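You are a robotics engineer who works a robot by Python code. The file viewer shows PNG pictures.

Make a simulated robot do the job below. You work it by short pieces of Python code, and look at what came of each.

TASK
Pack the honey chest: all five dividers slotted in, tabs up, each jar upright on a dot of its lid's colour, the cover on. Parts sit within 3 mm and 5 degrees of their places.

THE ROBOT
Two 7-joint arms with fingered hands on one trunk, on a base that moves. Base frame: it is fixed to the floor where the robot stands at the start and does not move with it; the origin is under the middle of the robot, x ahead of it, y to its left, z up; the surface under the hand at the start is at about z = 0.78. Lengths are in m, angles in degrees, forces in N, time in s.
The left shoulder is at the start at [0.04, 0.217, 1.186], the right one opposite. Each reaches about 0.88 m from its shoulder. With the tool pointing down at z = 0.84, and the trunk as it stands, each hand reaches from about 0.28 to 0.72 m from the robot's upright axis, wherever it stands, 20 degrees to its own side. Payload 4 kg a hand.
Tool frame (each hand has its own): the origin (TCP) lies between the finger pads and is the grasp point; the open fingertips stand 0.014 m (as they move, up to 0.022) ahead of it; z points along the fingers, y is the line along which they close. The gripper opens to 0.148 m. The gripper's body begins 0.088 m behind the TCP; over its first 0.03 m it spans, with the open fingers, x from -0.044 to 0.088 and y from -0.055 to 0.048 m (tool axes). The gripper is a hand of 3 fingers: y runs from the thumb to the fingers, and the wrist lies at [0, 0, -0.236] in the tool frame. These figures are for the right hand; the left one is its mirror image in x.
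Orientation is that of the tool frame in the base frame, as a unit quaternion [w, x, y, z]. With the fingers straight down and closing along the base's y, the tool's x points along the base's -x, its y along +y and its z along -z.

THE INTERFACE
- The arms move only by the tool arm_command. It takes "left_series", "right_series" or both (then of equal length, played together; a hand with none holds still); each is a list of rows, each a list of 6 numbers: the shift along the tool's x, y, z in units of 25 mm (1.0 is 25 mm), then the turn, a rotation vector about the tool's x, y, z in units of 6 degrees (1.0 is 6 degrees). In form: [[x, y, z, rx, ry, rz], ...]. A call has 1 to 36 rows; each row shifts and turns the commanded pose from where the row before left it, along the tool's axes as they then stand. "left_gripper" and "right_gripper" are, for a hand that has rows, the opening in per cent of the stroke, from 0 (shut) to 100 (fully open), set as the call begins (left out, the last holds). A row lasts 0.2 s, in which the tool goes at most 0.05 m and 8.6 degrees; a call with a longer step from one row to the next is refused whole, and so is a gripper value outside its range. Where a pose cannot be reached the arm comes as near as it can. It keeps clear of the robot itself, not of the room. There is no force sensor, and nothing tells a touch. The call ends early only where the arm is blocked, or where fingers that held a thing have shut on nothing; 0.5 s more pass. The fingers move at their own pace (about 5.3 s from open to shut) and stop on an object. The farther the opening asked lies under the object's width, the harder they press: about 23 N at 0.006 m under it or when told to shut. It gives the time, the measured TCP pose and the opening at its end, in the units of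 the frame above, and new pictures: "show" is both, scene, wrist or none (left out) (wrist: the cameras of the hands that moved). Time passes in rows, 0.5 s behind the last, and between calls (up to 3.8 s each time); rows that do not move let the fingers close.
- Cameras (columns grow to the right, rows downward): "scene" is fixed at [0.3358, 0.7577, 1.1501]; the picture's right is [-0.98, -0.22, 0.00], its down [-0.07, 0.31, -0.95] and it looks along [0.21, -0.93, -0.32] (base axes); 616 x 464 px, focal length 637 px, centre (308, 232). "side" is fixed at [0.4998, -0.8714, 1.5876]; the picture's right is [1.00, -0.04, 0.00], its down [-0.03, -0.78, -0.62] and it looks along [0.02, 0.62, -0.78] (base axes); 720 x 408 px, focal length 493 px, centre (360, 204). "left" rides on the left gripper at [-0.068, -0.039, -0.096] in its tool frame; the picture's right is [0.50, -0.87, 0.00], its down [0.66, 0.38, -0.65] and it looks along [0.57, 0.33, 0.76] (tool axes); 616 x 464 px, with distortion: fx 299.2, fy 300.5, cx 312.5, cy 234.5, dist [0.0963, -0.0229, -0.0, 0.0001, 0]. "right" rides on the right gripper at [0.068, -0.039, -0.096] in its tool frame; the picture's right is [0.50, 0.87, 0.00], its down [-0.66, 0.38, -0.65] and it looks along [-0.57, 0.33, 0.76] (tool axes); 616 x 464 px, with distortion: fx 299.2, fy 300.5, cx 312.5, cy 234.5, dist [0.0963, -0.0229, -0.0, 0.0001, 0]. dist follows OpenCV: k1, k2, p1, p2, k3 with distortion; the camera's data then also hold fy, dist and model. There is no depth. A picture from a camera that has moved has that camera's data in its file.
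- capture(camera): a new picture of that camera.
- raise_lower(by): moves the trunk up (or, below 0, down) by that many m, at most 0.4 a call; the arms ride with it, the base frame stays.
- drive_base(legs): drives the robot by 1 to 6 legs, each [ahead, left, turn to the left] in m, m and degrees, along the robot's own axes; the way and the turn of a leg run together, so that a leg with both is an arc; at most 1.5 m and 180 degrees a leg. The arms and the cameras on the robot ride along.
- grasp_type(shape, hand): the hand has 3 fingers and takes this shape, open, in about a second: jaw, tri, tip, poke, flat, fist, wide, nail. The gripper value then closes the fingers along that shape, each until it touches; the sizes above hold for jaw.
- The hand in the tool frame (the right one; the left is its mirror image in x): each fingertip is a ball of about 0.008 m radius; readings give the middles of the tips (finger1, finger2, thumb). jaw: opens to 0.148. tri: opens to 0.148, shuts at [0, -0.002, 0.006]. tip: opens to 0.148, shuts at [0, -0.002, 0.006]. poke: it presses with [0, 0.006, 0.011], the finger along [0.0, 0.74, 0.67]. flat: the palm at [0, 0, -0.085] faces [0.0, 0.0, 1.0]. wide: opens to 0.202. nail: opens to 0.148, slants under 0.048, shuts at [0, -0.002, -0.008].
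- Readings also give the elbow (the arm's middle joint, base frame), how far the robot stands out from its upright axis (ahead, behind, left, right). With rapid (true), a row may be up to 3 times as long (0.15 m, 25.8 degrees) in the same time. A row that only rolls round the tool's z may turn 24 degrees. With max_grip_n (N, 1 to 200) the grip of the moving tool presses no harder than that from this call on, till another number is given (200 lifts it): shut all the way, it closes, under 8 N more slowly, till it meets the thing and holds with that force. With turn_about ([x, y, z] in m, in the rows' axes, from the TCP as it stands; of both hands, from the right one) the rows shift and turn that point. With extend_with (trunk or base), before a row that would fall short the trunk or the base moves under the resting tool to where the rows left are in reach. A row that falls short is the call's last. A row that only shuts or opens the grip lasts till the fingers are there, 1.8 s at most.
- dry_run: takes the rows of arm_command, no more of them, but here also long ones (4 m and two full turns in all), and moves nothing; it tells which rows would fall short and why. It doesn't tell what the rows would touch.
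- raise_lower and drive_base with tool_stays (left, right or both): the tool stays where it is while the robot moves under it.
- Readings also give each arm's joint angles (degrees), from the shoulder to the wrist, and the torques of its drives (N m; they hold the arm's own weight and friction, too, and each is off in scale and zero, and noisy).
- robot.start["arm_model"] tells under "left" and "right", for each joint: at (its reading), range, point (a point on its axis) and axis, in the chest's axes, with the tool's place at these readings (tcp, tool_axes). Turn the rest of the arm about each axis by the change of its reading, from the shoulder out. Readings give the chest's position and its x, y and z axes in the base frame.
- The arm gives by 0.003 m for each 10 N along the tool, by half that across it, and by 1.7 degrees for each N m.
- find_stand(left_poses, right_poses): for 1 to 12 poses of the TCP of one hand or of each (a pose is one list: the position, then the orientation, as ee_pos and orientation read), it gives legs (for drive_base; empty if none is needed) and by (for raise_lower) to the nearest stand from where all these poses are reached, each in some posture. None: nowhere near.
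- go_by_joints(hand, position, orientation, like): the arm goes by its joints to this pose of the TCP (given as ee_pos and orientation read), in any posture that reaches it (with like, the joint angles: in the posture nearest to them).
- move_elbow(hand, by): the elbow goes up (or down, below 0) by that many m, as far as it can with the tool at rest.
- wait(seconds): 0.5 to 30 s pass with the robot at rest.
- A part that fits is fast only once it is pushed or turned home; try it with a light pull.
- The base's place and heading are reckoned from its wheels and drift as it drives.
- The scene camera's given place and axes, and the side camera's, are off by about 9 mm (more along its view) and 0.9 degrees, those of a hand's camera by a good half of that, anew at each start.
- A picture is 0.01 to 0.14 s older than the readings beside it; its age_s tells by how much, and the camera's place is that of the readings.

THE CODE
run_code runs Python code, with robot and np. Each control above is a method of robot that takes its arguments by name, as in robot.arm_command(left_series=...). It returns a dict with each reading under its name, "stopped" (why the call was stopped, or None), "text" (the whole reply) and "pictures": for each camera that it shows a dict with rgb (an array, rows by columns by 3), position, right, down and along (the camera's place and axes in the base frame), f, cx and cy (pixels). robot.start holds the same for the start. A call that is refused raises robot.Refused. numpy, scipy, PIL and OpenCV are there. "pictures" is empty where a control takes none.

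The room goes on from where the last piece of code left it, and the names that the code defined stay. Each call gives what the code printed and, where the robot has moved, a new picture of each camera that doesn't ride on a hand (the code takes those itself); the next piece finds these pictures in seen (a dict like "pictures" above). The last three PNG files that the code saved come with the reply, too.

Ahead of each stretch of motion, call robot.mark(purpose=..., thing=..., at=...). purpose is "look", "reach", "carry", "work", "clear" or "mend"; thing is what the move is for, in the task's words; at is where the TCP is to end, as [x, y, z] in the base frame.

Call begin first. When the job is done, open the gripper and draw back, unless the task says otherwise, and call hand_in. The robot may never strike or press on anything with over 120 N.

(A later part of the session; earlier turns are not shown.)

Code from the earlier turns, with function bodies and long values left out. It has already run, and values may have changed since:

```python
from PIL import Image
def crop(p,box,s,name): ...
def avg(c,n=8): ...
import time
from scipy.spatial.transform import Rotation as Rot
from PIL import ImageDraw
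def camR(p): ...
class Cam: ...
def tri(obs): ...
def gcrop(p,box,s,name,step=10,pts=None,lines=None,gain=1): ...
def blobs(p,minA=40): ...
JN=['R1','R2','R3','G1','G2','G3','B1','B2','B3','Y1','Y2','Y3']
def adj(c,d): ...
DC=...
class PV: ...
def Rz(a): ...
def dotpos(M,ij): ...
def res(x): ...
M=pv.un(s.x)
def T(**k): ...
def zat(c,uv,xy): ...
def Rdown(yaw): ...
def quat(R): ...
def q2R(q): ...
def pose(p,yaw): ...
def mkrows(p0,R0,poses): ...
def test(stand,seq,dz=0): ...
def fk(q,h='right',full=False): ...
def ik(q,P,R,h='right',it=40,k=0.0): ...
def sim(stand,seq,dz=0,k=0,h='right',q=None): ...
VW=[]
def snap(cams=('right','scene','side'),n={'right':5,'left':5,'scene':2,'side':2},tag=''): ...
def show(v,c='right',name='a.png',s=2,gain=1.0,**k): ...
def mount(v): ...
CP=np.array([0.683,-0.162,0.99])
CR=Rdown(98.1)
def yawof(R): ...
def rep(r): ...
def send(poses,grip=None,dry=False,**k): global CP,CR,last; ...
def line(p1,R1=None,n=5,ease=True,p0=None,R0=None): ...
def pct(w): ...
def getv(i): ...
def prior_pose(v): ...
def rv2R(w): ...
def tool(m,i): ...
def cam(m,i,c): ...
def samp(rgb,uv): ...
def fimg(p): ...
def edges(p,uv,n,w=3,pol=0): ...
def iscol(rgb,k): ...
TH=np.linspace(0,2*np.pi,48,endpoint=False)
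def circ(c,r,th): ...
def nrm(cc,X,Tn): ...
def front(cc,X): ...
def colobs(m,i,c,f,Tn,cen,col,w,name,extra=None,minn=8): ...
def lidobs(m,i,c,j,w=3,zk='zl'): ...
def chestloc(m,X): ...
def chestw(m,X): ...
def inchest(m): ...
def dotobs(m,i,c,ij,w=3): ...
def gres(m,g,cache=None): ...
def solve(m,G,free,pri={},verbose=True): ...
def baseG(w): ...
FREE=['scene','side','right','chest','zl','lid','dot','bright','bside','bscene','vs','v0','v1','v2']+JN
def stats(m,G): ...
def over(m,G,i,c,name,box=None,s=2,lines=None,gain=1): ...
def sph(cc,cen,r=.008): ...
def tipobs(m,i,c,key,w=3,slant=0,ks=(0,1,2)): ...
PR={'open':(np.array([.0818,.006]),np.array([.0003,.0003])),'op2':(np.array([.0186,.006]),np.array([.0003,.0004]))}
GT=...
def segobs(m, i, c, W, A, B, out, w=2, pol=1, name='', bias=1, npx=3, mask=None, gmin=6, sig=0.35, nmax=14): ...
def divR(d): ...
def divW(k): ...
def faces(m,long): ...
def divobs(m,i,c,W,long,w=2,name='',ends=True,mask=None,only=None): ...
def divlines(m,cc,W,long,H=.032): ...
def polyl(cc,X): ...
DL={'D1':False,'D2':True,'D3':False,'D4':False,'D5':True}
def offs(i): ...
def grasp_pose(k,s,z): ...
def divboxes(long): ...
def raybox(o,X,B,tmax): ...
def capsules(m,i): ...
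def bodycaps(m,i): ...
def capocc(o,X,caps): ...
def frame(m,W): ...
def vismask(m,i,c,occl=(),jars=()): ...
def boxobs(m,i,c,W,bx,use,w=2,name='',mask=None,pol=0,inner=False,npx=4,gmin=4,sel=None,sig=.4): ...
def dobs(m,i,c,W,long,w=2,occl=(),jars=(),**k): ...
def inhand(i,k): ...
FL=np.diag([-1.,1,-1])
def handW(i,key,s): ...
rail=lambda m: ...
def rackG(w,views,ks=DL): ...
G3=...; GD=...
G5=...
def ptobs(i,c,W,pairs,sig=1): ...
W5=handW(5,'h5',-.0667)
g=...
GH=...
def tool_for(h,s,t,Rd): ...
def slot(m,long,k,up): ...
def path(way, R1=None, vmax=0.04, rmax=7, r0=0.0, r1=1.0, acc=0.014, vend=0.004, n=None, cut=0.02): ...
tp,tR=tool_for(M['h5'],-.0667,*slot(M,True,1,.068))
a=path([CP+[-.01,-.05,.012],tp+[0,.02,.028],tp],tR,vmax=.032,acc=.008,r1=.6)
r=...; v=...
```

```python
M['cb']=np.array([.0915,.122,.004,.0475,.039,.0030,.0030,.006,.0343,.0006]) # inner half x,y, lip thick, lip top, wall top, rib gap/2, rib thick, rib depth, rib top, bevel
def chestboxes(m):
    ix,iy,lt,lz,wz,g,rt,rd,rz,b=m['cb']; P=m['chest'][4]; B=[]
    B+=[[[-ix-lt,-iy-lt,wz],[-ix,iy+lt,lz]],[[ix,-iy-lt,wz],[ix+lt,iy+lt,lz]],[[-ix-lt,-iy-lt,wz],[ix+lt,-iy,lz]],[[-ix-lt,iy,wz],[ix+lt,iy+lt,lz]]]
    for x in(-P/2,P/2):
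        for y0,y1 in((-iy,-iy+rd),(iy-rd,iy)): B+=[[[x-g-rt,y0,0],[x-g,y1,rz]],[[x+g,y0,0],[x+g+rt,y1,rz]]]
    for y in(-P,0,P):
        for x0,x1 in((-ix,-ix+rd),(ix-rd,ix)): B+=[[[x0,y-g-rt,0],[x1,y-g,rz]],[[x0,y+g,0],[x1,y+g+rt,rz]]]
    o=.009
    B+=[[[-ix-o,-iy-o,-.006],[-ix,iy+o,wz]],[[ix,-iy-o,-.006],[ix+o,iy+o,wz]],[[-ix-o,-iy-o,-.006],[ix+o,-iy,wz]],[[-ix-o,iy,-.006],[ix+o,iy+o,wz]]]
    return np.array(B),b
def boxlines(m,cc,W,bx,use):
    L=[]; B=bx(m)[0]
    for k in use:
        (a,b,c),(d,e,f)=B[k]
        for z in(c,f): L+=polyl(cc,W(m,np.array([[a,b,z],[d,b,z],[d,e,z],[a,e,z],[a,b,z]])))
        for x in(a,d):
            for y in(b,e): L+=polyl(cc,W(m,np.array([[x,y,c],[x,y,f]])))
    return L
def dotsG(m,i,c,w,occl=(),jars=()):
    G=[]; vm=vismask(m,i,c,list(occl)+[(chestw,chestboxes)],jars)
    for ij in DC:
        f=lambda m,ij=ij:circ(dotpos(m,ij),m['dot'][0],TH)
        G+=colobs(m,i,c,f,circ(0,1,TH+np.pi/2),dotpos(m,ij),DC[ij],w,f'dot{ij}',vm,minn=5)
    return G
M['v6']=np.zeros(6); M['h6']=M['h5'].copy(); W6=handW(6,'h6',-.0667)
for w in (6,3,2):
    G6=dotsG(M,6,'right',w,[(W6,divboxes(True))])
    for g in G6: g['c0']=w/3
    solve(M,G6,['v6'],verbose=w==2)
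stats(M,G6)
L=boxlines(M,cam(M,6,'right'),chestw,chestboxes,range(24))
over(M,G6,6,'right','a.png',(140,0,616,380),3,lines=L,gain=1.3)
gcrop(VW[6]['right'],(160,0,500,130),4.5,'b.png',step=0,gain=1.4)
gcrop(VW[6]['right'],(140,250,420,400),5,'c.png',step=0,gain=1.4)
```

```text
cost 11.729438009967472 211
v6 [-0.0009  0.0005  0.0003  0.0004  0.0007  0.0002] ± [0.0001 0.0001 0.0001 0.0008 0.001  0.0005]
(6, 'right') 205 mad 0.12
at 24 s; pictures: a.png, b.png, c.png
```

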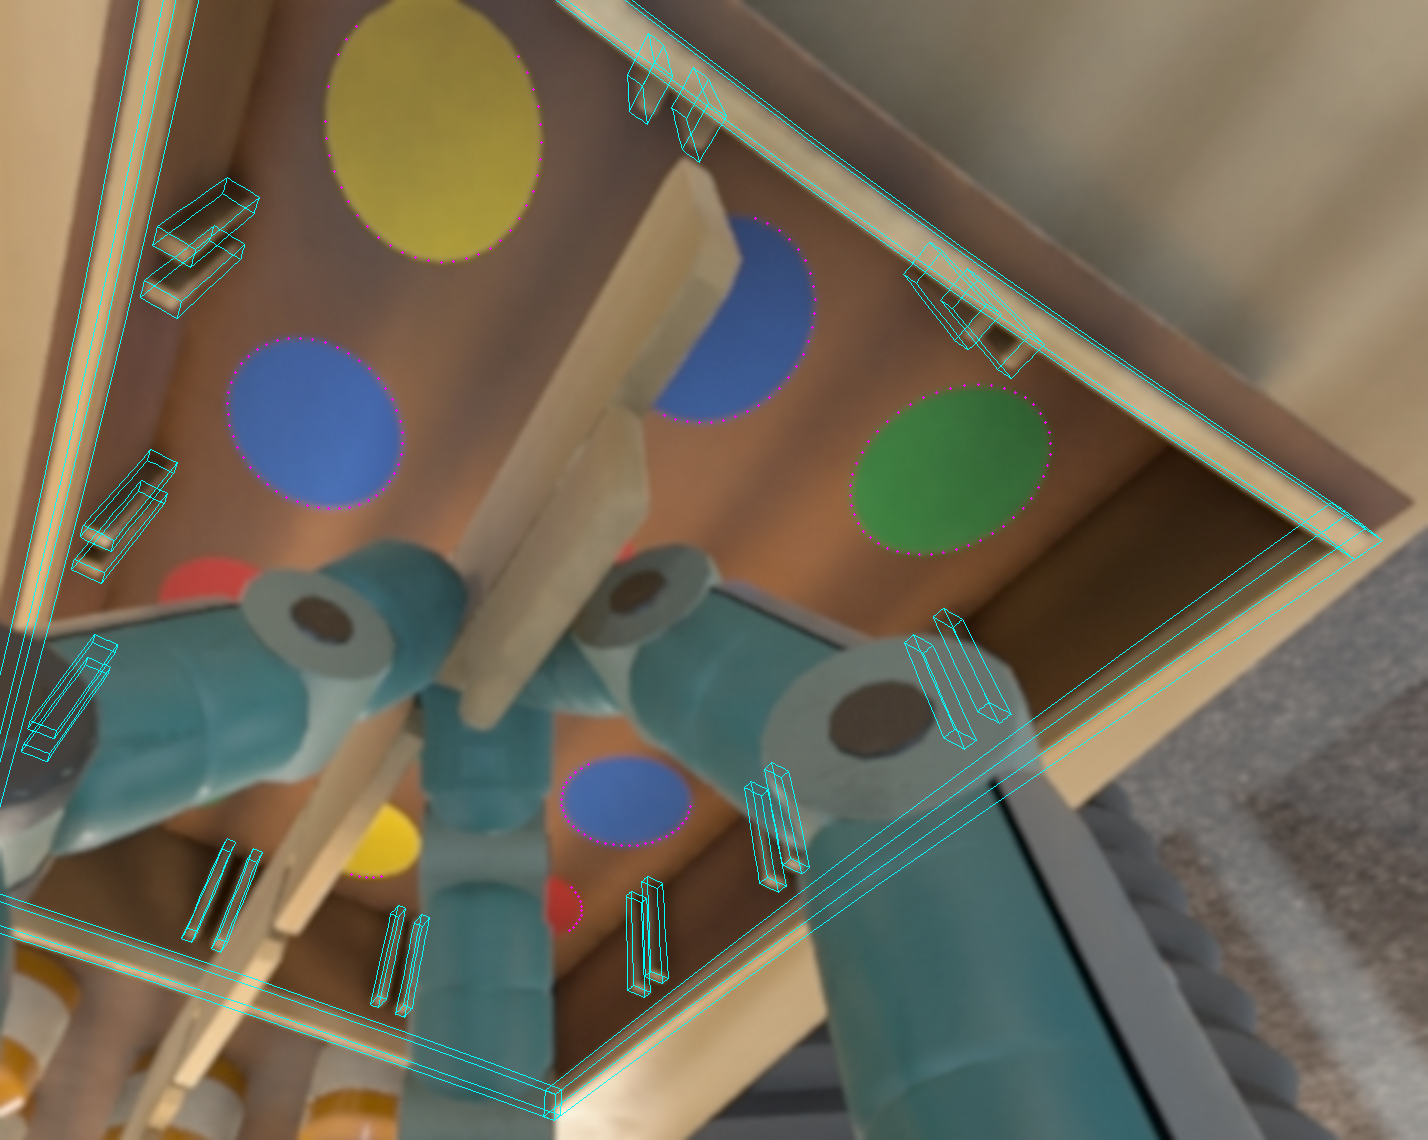

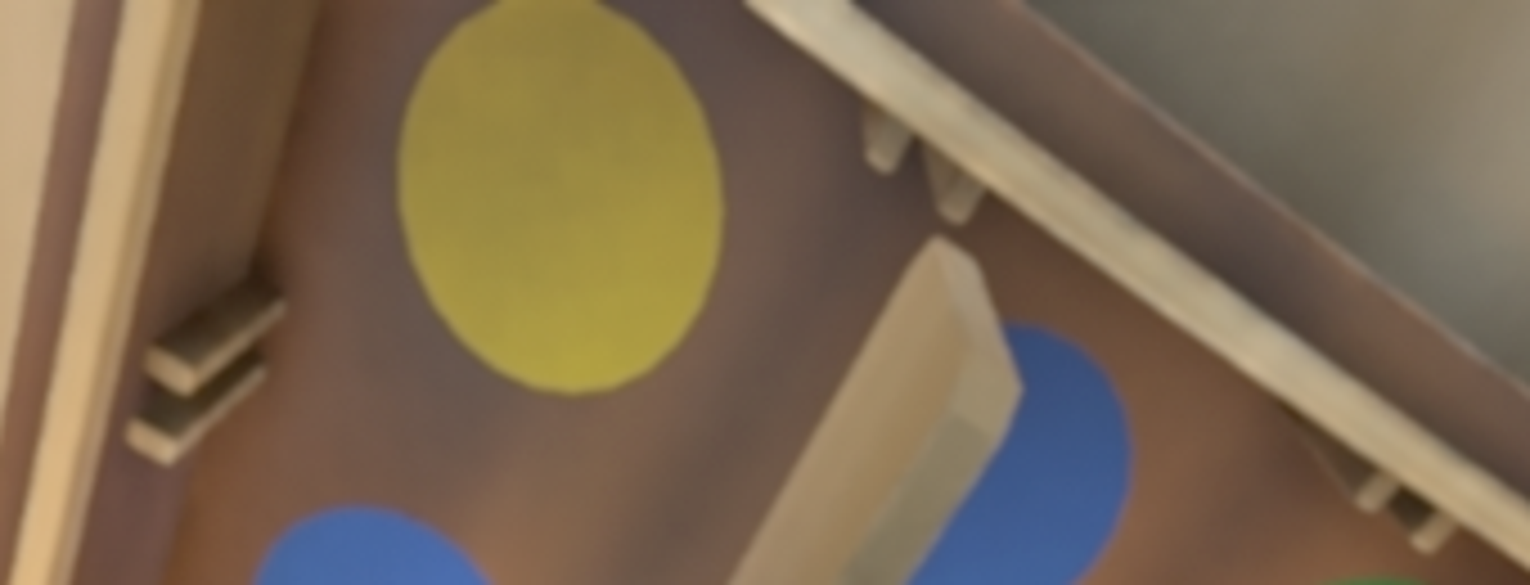

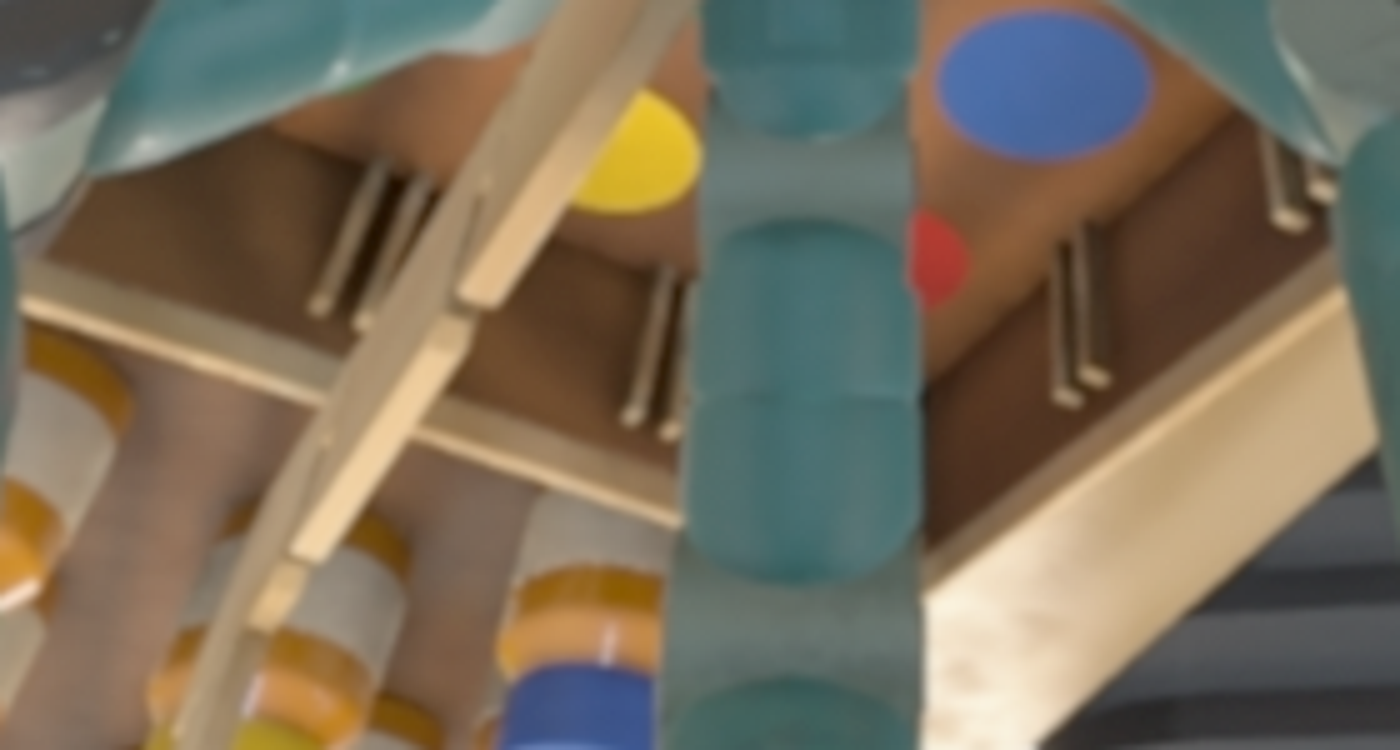

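```python
def chestG(m,i,c,w,occl=(),jars=(),ribs=True):
    vm=vismask(m,i,c,occl,jars)
    G=boxobs(m,i,c,chestw,chestboxes,range(4),w,'lip',vm,pol=1,sel=lambda k,N:N[2]>0,npx=8,gmin=8)
    if ribs and c=='right' and i!='s': G+=boxobs(m,i,c,chestw,chestboxes,range(4,24),min(w,2),'rib',vm,pol=1,sel=lambda k,N:N[2]>=0,gmin=8,sig=.6)
    return G+dotsG(m,i,c,w,occl,jars)
def lidsG(m,i,c,w,js=JN,occl=()):
    G=[]; vm=vismask(m,i,c,occl)
    for j in js:
        for g in lidobs(m,i,c,j,w):
            k=vm(cam(m,i,c),g['f'](m)[g['ok']])
            if k.sum()>5:
                idx=np.where(g['ok'])[0]; g['ok']=g['ok'].copy(); g['ok'][idx[~k]]=False; g['n']=g['n'][k]; g['o']=g['o'][k]; G.append(g)
    return G
def divrep(m,W,long,k):
    L=m['db'][0 if long else 1]; H=m['db'][7]; t,Rd=slot(m,long,k,-H)
    X=(W(m,np.array([[-L,0,-H],[L,0,-H],[-L,0,0],[L,0,0]]))-t)@Rd-[[-L,0,0],[L,0,0],[-L,0,H],[L,0,H]]
    print('along,across,up (mm): bottom cam-end',(X[0]*1e3).round(2),'bottom far',(X[1]*1e3).round(2),'| top',(X[2]*1e3).round(2),(X[3]*1e3).round(2)); return X
PR['cb']=(M['cb'].copy(),np.array([.001]*9+[.0003]))
jars0=[np.r_[M[j],M['zl']] for j in JN]
for w in (5,3,2):
    GH=dobs(M,6,'right',W6,True,w)+dobs(M,6,'scene',W6,True,1.5)+dobs(M,6,'side',W6,True,1.5)
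    solve(M,GH,['h6'],verbose=False)
print(M['h6'][:3],np.degrees(M['h6'][3:])); divrep(M,W6,True,1)
t=time.time()
GA=[]
for i,c in [('s','side'),('s','scene'),('s','right'),(0,'right'),(1,'right'),(2,'right'),(3,'right')]: GA+=lidsG(M,i,c,2)
GA+=lidsG(M,5,'right',2,occl=[(W5,divboxes(True))])+lidsG(M,6,'right',2,occl=[(W6,divboxes(True))])
for c in('side','scene','right'): GA+=chestG(M,'s',c,1.5,jars=jars0)
GA+=chestG(M,6,'right',2,[(W6,divboxes(True))])
GA+=rackG(2,[(0,'right'),(1,'right'),(2,'right'),(3,'right'),('s','scene')])+rackG(2,[(5,'right')],['D3','D4','D5'])+GT
GH=dobs(M,6,'right',W6,True,2)+dobs(M,6,'scene',W6,True,1.5)+dobs(M,6,'side',W6,True,1.5)
FA=FREE+['tip','open','op2','v3','v5','v6','db','cb','h6']+list(DL)
solve(M,GA+GH,FA,PR); print(time.time()-t)
stats(M,GA); stats(M,GH); print(M['h6'][:3],np.degrees(M['h6'][3:])); divrep(M,W6,True,1)
over(M,GA+GH,6,'right','a.png',(130,0,616,464),3)
over(M,GH,6,'scene','b.png',(300,120,400,200),10)
over(M,GH,6,'side','c.png',(350,300,430,380),10)
```

```text
[-0.0007 -0.0032 -0.0044] [-3.2352  2.0669 -1.529 ]
along,across,up (mm): bottom cam-end [ 1.31  0.05 68.99] bottom far [ 1.29  2.4  68.93] | top [ 1.31  0.5  68.99] [ 1.3   2.85 68.93]
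cost 475.64918933990305 6158
scene [ 0.0165 -0.0027 -0.0177 -0.008  -0.0228 -0.0127] ± [0.001  0.0008 0.0012 0.0005 0.0009 0.0005]
side [ 0.0152 -0.015   0.0063 -0.0032 -0.0125 -0.0184] ± [0.0008 0.0009 0.0011 0.0008 0.0009 0.0008]
right [ 0.0054  0.0017  0.01    0.0018 -0.0012 -0.0043] ± [0.0001 0.0004 0.0005 0.0006 0.0008 0.0008]
chest [ 0.5292 -0.467   0.7904  0.0106  0.0611] ± [0.0003 0.0003 0.0007 0.0009 0.0001]
zl [0.8482] ± [0.0006]
lid [0.0199 0.0159] ± [0.     0.0001]
dot [0.0191] ± [0.0001]
bright [-0.1239] ± [0.0421]
bside [-0.111] ± [0.0305]
bscene [-0.086] ± [0.0369]
vs [ 0.0076  0.0042 -0.0002  0.0004  0.001   0.0219] ± [0.0004 0.0005 0.0003 0.0007 0.0008 0.0008]
v0 [ 0.0001 -0.0003 -0.0009 -0.0004 -0.0005  0.0004] ± [0.0002 0.0002 0.0002 0.0008 0.0007 0.0006]
v1 [ 0.0001 -0.0001 -0.0003  0.0007  0.0015 -0.0017] ± [0.0002 0.0002 0.0002 0.0007 0.0007 0.0006]
v2 [ 0.0005  0.      0.0004 -0.0004  0.0004  0.0014] ± [0.0002 0.0002 0.0002 0.0007 0.0007 0.0006]
R1 [ 0.4072 -0.0924] ± [0.0003 0.0004]
R2 [ 0.4501 -0.1974] ± [0.0003 0.0003]
R3 [0.7073 0.0309] ± [0.0003 0.0004]
G1 [ 0.3982 -0.0176] ± [0.0004 0.0004]
G2 [0.6002 0.0192] ± [0.0003 0.0004]
G3 [ 0.6081 -0.2253] ± [0.0002 0.0002]
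B1 [ 0.5189 -0.0108] ± [0.0003 0.0004]
B2 [ 0.4691 -0.268 ] ± [0.0003 0.0003]
B3 [ 0.7496 -0.2267] ± [0.0003 0.0003]
Y1 [ 0.4814 -0.0909] ± [0.0003 0.0003]
Y2 [ 0.5273 -0.1918] ± [0.0002 0.0003]
Y3 [ 0.6029 -0.1189] ± [0.0002 0.0002]
tip [0.0094 0.0035] ± [0.0001 0.0006]
open [0.0827 0.0058] ± [0.0001 0.0003]
op2 [0.0185 0.0064] ± [0.0003 0.0003]
v3 [-0.0005 -0.0006  0.0001 -0.0002 -0.0009  0.0003] ± [0.0002 0.0002 0.0002 0.0009 0.0009 0.0007]
v5 [ 0.0002  0.001   0.0004  0.0005 -0.0006  0.0002] ± [0.0002 0.0002 0.0002 0.0008 0.0007 0.0006]
v6 [-0.0004 -0.0001  0.0003  0.0007 -0.0001  0.0001] ± [0.0003 0.0003 0.0002 0.0007 0.0009 0.0007]
db [0.1212 0.0904 0.0023 0.0178 0.0148 0.0914 0.0031 0.0335 0.0005] ± [0.0002 0.0002 0.     0.0001 0.0001 0.0002 0.0001 0.0003 0.0001]
cb [0.0914 0.122  0.0035 0.0482 0.039  0.0025 0.0032 0.0051 0.0344 0.0007] ± [0.0002 0.0002 0.0002 0.0003 0.001  0.0001 0.0002 0.0002 0.0003 0.0002]
h6 [-0.0008 -0.0031 -0.0043 -0.0549  0.0354 -0.0279] ± [0.0002 0.0001 0.0007 0.0021 0.0014 0.001 ]
D1 [ 0.6462 -0.1077  0.8291  1.7364  0.0043  0.0006] ± [0.0002 0.0003 0.0007 0.0013 0.0043 0.0009]
D2 [ 0.6779 -0.1023  0.8292  1.7364  0.0074 -0.0007] ± [0.0002 0.0003 0.0007 0.001  0.002  0.0008]
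D3 [ 0.7094 -0.0972  0.8295  1.7341 -0.0112  0.0004] ± [0.0002 0.0003 0.0007 0.0011 0.0025 0.001 ]
D4 [ 0.7408 -0.0922  0.8296  1.7356 -0.0114  0.    ] ± [0.0002 0.0003 0.0007 0.0014 0.0029 0.001 ]
D5 [ 0.7725 -0.0868  0.8292  1.7355 -0.0099 -0.0004] ± [0.0003 0.0003 0.0007 0.0013 0.0045 0.0009]
15.190669536590576
('s', 'side') 1190 mad 0.11
('s', 'scene') 733 mad 0.13
('s', 'right') 929 mad 0.16
(0, 'right') 750 mad 0.19
(1, 'right') 698 mad 0.14
(2, 'right') 378 mad 0.13
(3, 'right') 227 mad 0.15
(5, 'right') 249 mad 0.12
(6, 'right') 404 mad 0.15
(0, 'scene') 60 mad 0.17
(0, 'side') 63 mad 0.23
(1, 'scene') 75 mad 0.10
(1, 'side') 49 mad 0.11
(2, 'scene') 24 mad 0.26
(2, 'side') 23 mad 0.48
(6, 'right') 142 mad 0.16
(6, 'scene') 28 mad 0.12
(6, 'side') 20 mad 0.20
[-0.0008 -0.0031 -0.0043] [-3.1463  2.0306 -1.5983]
along,across,up (mm): bottom cam-end [ 1.34  0.2  69.07] bottom far [ 1.33  2.49 69.22] | top [ 1.32  0.73 69.06] [ 1.31  3.02 69.22]
at 24 s; pictures: a.png, b.png, c.png
```

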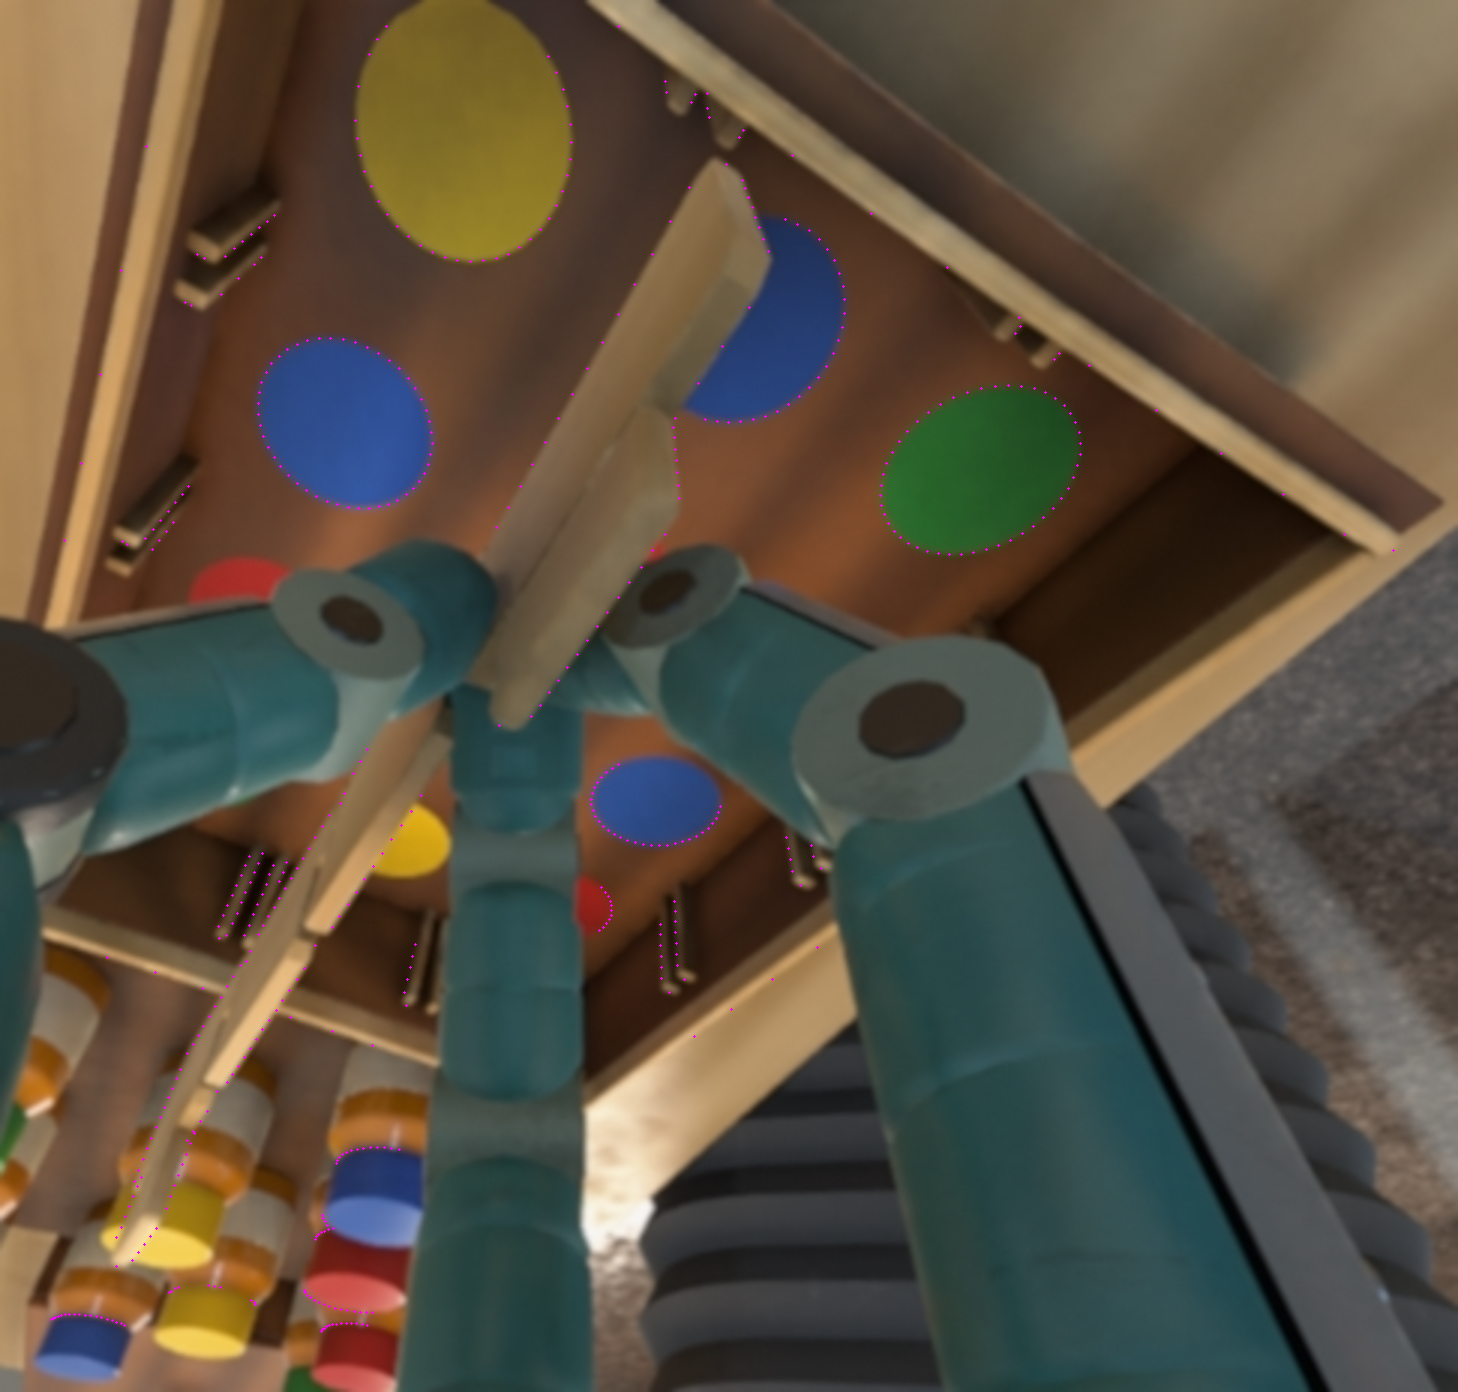

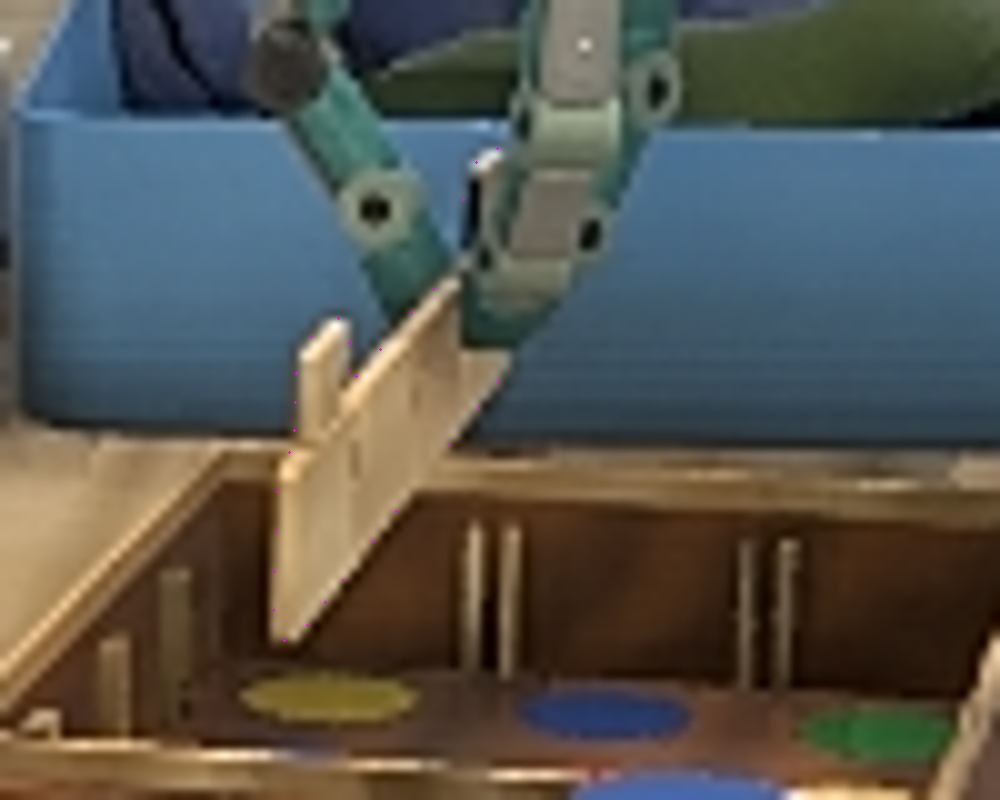

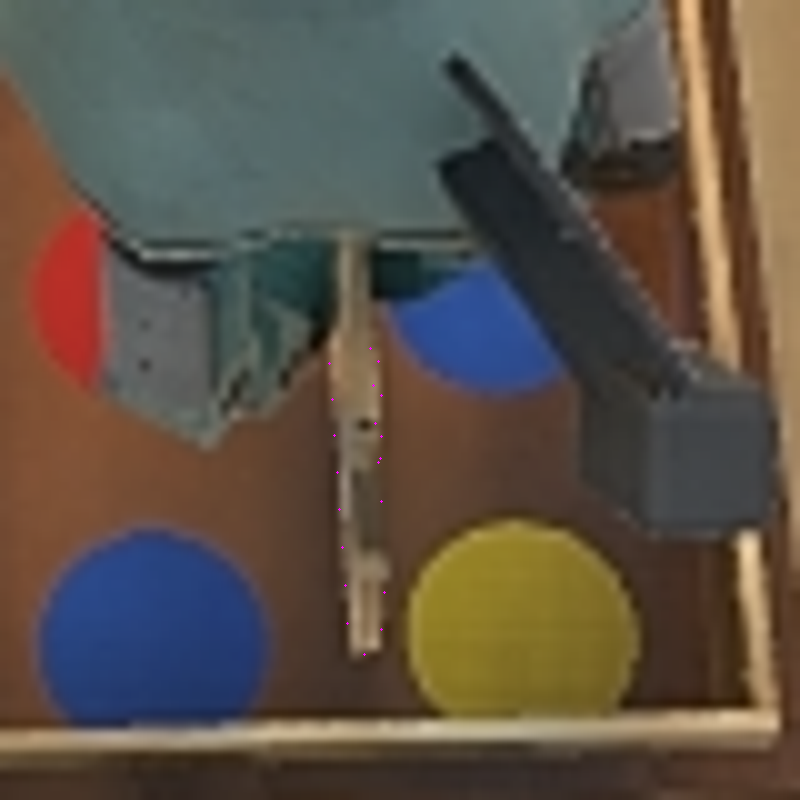

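```python
INS=[]  # dividers already in the chest: (W,boxes)
HELD=dict(long=True,s=-.0667,k=1,h='h6',i=6)
def measure(pic=True,ws=(5,3,2),target=True):
    v=snap(); i=len(VW)-1; long,s,k=HELD['long'],HELD['s'],HELD['k']; hk=f'h{i}'
    M[f'v{i}']=np.zeros(6); M[hk]=M[HELD['h']].copy(); HELD.update(h=hk,i=i); return refit(pic,ws,target)
def refit(pic=True,ws=(3,2),target=True):
    i=HELD['i']; long,s,k=HELD['long'],HELD['s'],HELD['k']; hk=HELD['h']; W=handW(i,hk,s); me=[(W,divboxes(long))]; oc=INS+[(chestw,chestboxes)]
    pr={hk:(M[hk].copy(),np.array([.002,.002,.002,.05,.05,.05]))}
    for w in ws:
        G=chestG(M,i,'right',w,me+INS,ribs=w<=2)+lidsG(M,i,'right',w,occl=me+oc)
        GH=dobs(M,i,'right',W,long,w,oc)+dobs(M,i,'scene',W,long,1.5,oc,jars0)+dobs(M,i,'side',W,long,1.5,oc)
        for g in G+GH: g['c0']=max(.6,w/4)
        solve(M,G+GH,[f'v{i}',hk],pr,verbose=False)
    stats(M,G); stats(M,GH); dp,dr=offs(i)
    print('v',M[f'v{i}'],'offs',(dp*1e3).round(2),np.degrees(dr).round(2),'\nin hand',(M[hk][:3]*1e3).round(2),np.degrees(M[hk][3:]).round(2))
    X=divrep(M,W,long,k) if target else None
    if pic:
        over(M,G+GH,i,'right','a.png',(100,0,520,464),2.5,gain=1.2)
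        ims=[]
        for c in('scene','side'):
            u,v_=cam(M,i,c).proj(W(M,np.array([[0,0,-.01]]))[0]).astype(int); v_=min(v_,338)
            over(M,GH,i,c,'/tmp/t.png',(u-70,v_-70,u+70,v_+70),5); ims.append(np.array(Image.open('/tmp/t.png')))
        Image.fromarray(np.hstack(ims)).save('b.png')
    return X
def aim(up,d=(0,0)):
    t,Rd=slot(M,HELD['long'],HELD['k'],up); p,R=tool_for(M[HELD['h']],HELD['s'],t+Rd@[d[0],d[1],0],Rd); dp,dr=offs(HELD['i'])
    return p-dp,rv2R(-dr)@R
r=send(line(*aim(.052),n=4)); X=measure()
```

```text
t 25.4 stop None pos [ 0.5582 -0.5345  0.8716] err mm [0.6 0.3 0.7] rot err [-0.12 -0.11 -0.11] w 0.0041
  tips [[0.0049, 0.0042, 0.0047], [-0.0049, 0.0042, 0.0055], [-0.0001, -0.0099, 0.0061]] q [83.6, 130.5, -104.4, 103.7, -112.1, 78.3, 0.3] tau [-6.02, 0.78, 5.78, 0.66, -0.12, -0.22, 0.06] chest z 1.185
view 7
(7, 'right') 381 mad 0.19
(7, 'right') 142 mad 0.14
(7, 'scene') 31 mad 0.13
(7, 'side') 21 mad 0.26
v [ 0.     -0.0001 -0.0003 -0.0008 -0.0002 -0.0003] offs [0.09 0.5  0.11] [-0.15 -0.16 -0.1 ] 
in hand [-0.84 -3.12 -4.21] [-3.16  2.08 -1.59]
along,across,up (mm): bottom cam-end [-0.37 -0.26 51.65] bottom far [-0.37 -0.19 51.21] | top [-0.31 -0.14 51.65] [-0.31 -0.06 51.21]
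at 25 s; pictures: scene, side, a.png, t.png, b.png
```

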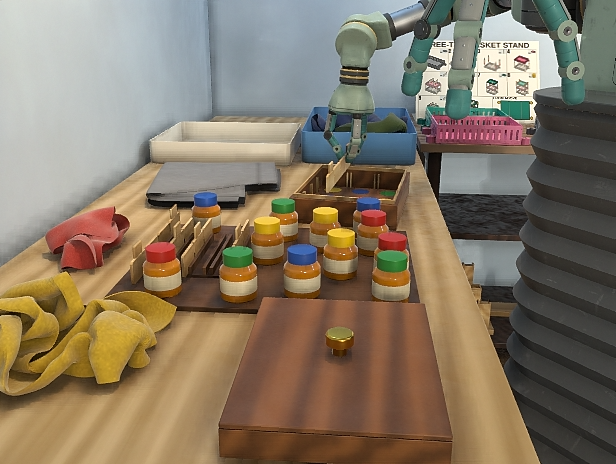

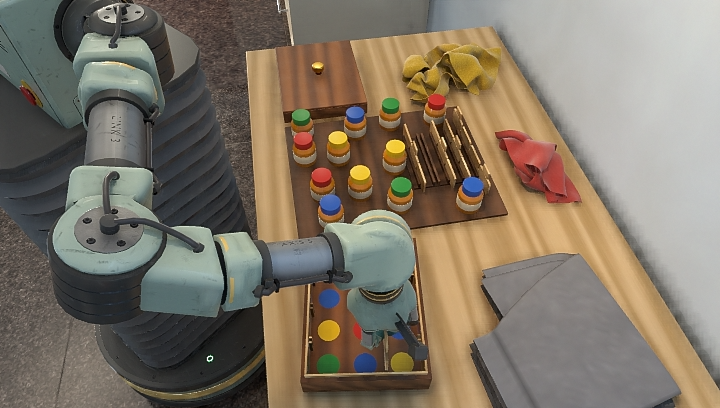

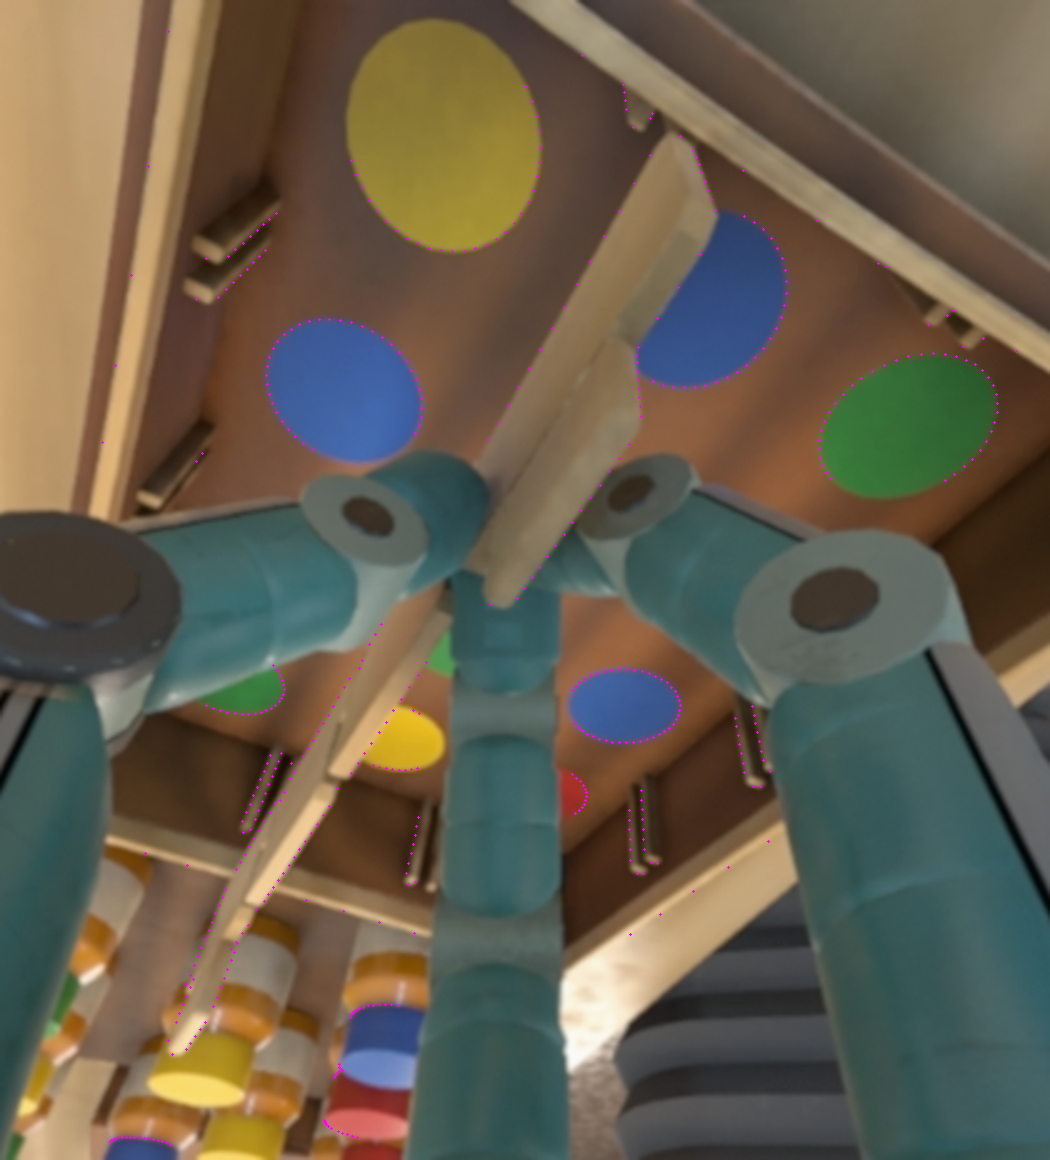

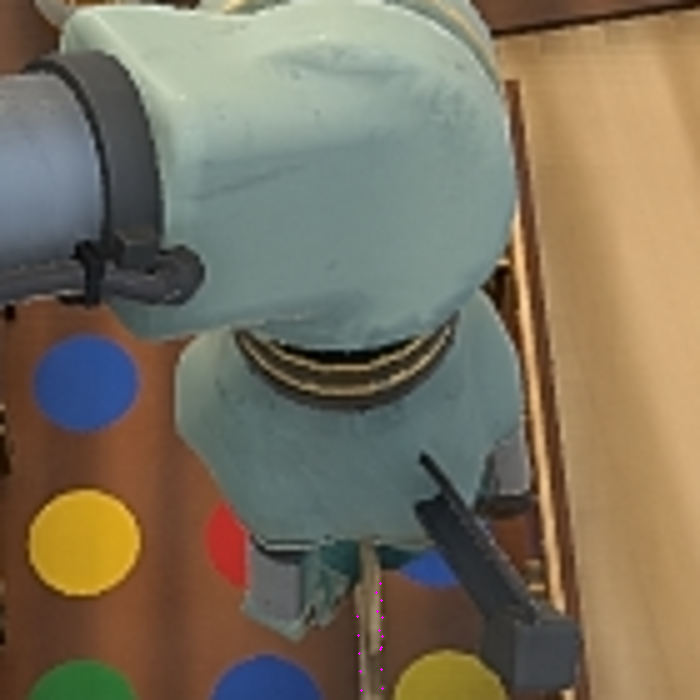

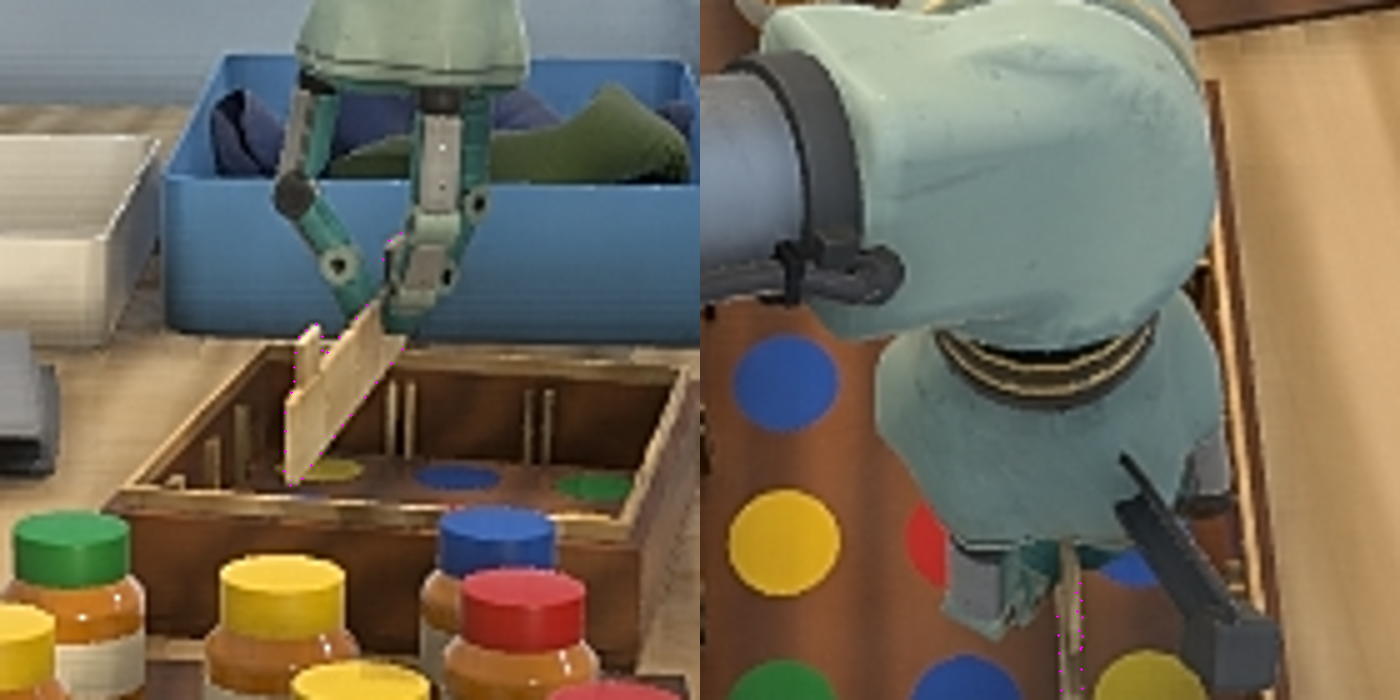

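```python
def over(m,G,i,c,name,box=None,s=2,lines=None,gain=1):
    pts=[cam(m,i,c).proj(g['f'](m)[g['ok']]) for g in G if g['i']==i and g['c']==c]
    p=getv(i)[c]; h,w=p['rgb'].shape[:2]; box=box or (0,0,w,h); im=gcrop(p,box,s,None,step=0,lines=lines,gain=gain); d=ImageDraw.Draw(im)
    for q in (np.concatenate(pts) if pts else []):
        x,y=(q[0]-box[0])*s,(q[1]-box[1])*s; d.ellipse([x-1,y-1,x+1,y+1],fill='magenta')
    if name=='/tmp/t.png':
        import io; b=io.BytesIO(); im.save(b,'BMP'); open(name,'wb').write(b.getvalue())
    elif name: im.save(name)
    return im
def descend(p,R,n,first=.0015):
    a=[(np.r_[p[:2],CP[2]-first],R)]
    return a+line(p,R,n,ease=False,p0=a[0][0],R0=R)
r=send(descend(*aim(.0375),3)); X=measure()
```

```text
t 26.6 stop None pos [ 0.5582 -0.535   0.8579] err mm [ 0.7 -0.5  1.1] rot err [ 0.19 -0.09 -0.08] w 0.0042
  tips [[0.0049, 0.0042, 0.0047], [-0.0049, 0.0042, 0.0055], [-0.0001, -0.0099, 0.0061]] q [85.0, 129.9, -107.1, 102.6, -111.8, 76.5, 0.4] tau [-6.42, 0.13, 6.0, 0.55, -0.02, -0.22, 0.1] chest z 1.185
view 8
(8, 'right') 355 mad 0.18
(8, 'right') 140 mad 0.17
(8, 'scene') 27 mad 0.18
(8, 'side') 14 mad 0.12
v [ 0.      0.0001 -0.0006 -0.0002 -0.0009  0.0001] offs [0.08 0.04 0.13] [ 0.24 -0.12 -0.09] 
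in hand [-0.83 -3.12 -4.25] [-3.16  2.11 -1.61]
along,across,up (mm): bottom cam-end [-0.29  0.   37.23] bottom far [-0.3   0.11 38.73] | top [-0.5  -0.01 37.23] [-0.51  0.09 38.73]
at 27 s; pictures: scene, side, a.png, b.png
```

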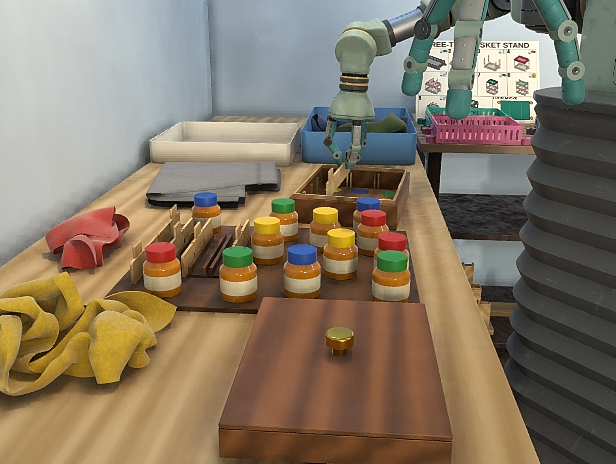

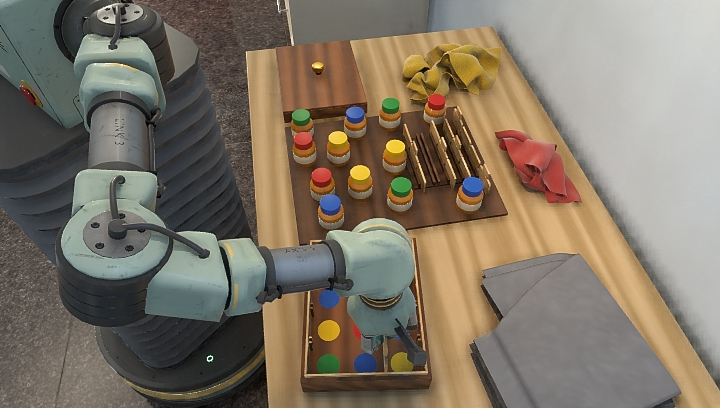

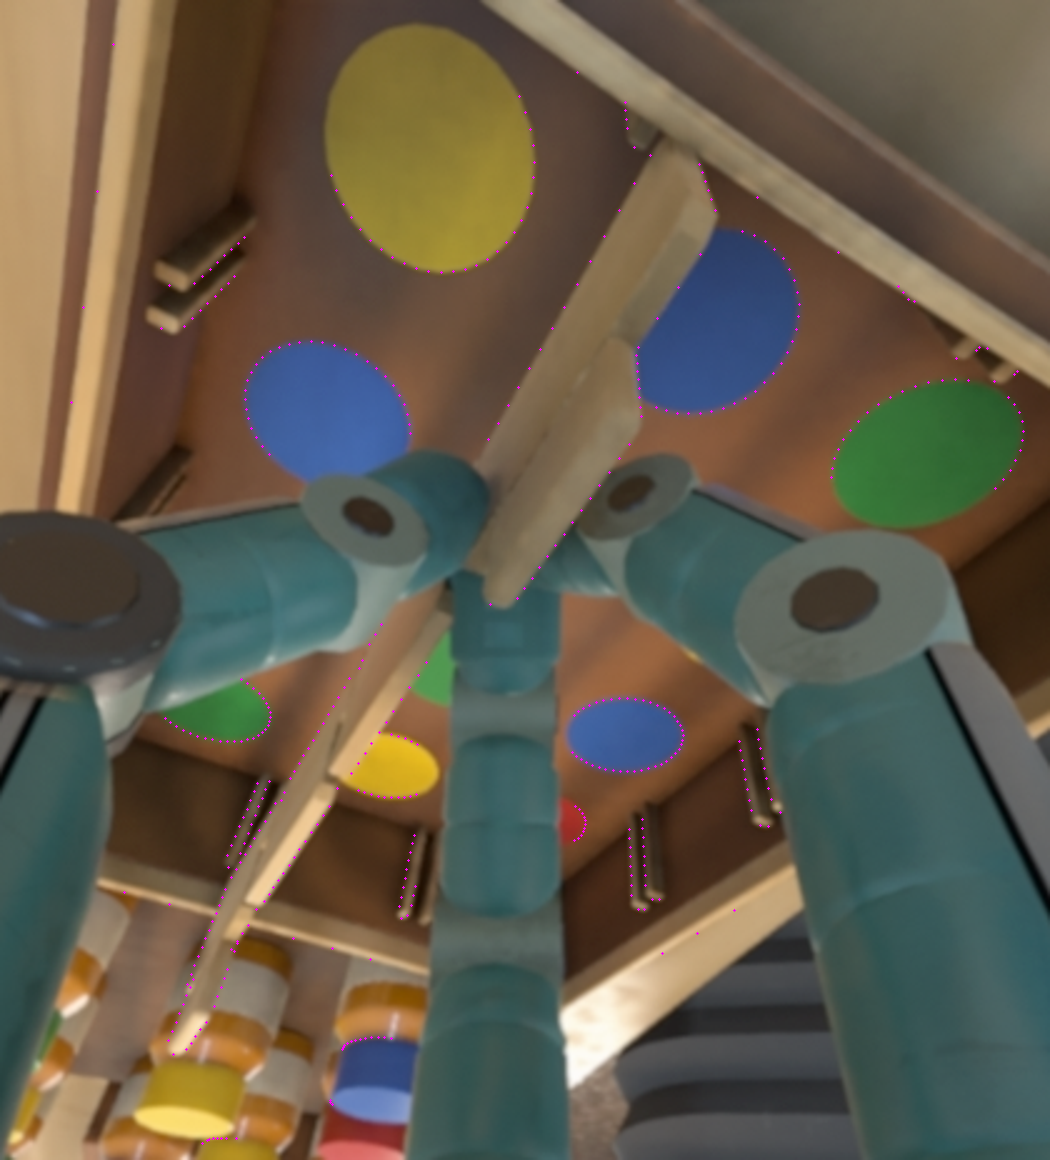

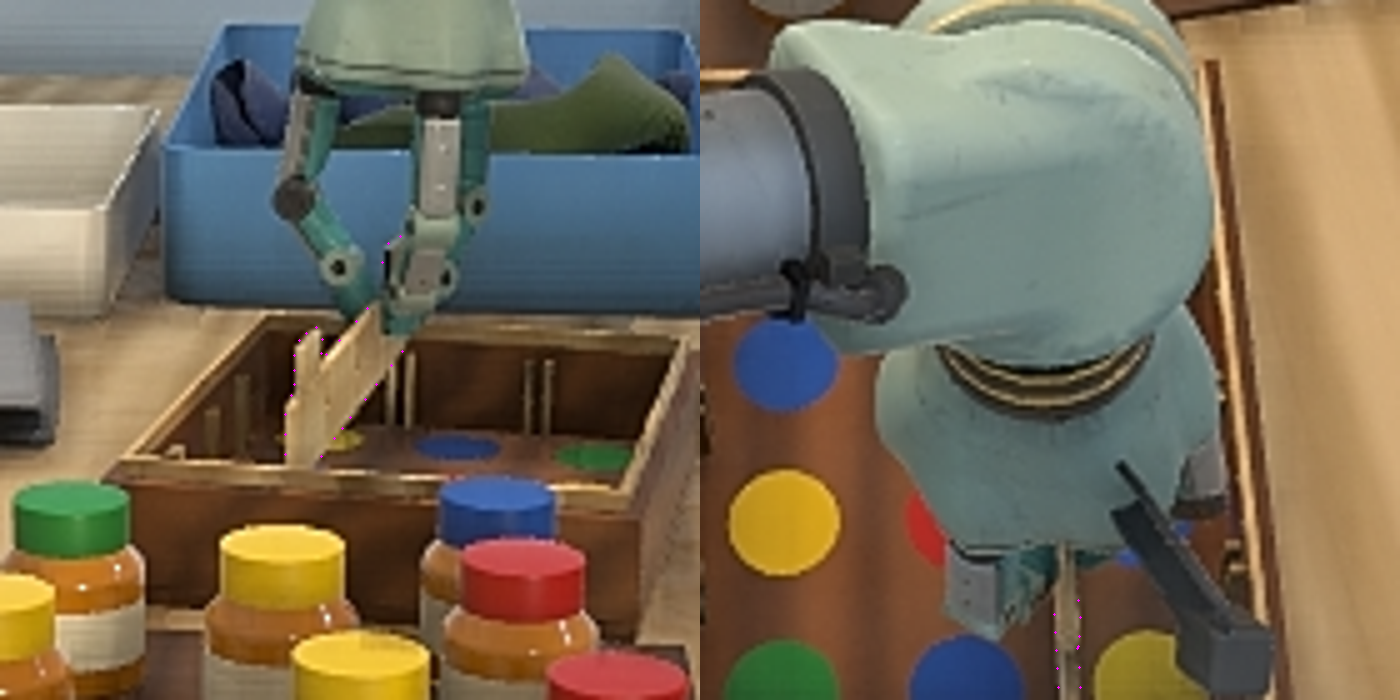

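```python
r=send(descend(*aim(.026),3)); X=measure()
```

```text
t 27.7 stop None pos [ 0.5579 -0.5352  0.845 ] err mm [ 0.4 -1.2 -0.3] rot err [-0.02 -0.13  0.01] w 0.0042
  tips [[0.0049, 0.0042, 0.0047], [-0.0049, 0.0042, 0.0055], [-0.0001, -0.0099, 0.0061]] q [86.5, 129.7, -109.1, 102.5, -113.3, 76.0, 1.3] tau [-6.82, -0.14, 5.79, 0.83, -0.16, -0.13, 0.05] chest z 1.1835
view 9
(9, 'right') 371 mad 0.19
(9, 'right') 129 mad 0.18
(9, 'scene') 22 mad 0.18
(9, 'side') 16 mad 0.19
v [-0.0005  0.      0.0015  0.0013 -0.0004 -0.0003] offs [-0.69 -0.72  0.76] [ 0.05 -0.14 -0.02] 
in hand [-0.9  -3.14 -4.37] [-2.91  2.34 -1.6 ]
along,across,up (mm): bottom cam-end [-0.91  0.57 27.14] bottom far [-0.92  0.8  25.37] | top [-0.67  0.72 27.14] [-0.67  0.96 25.37]
at 28 s; pictures: scene, side, a.png, b.png
```

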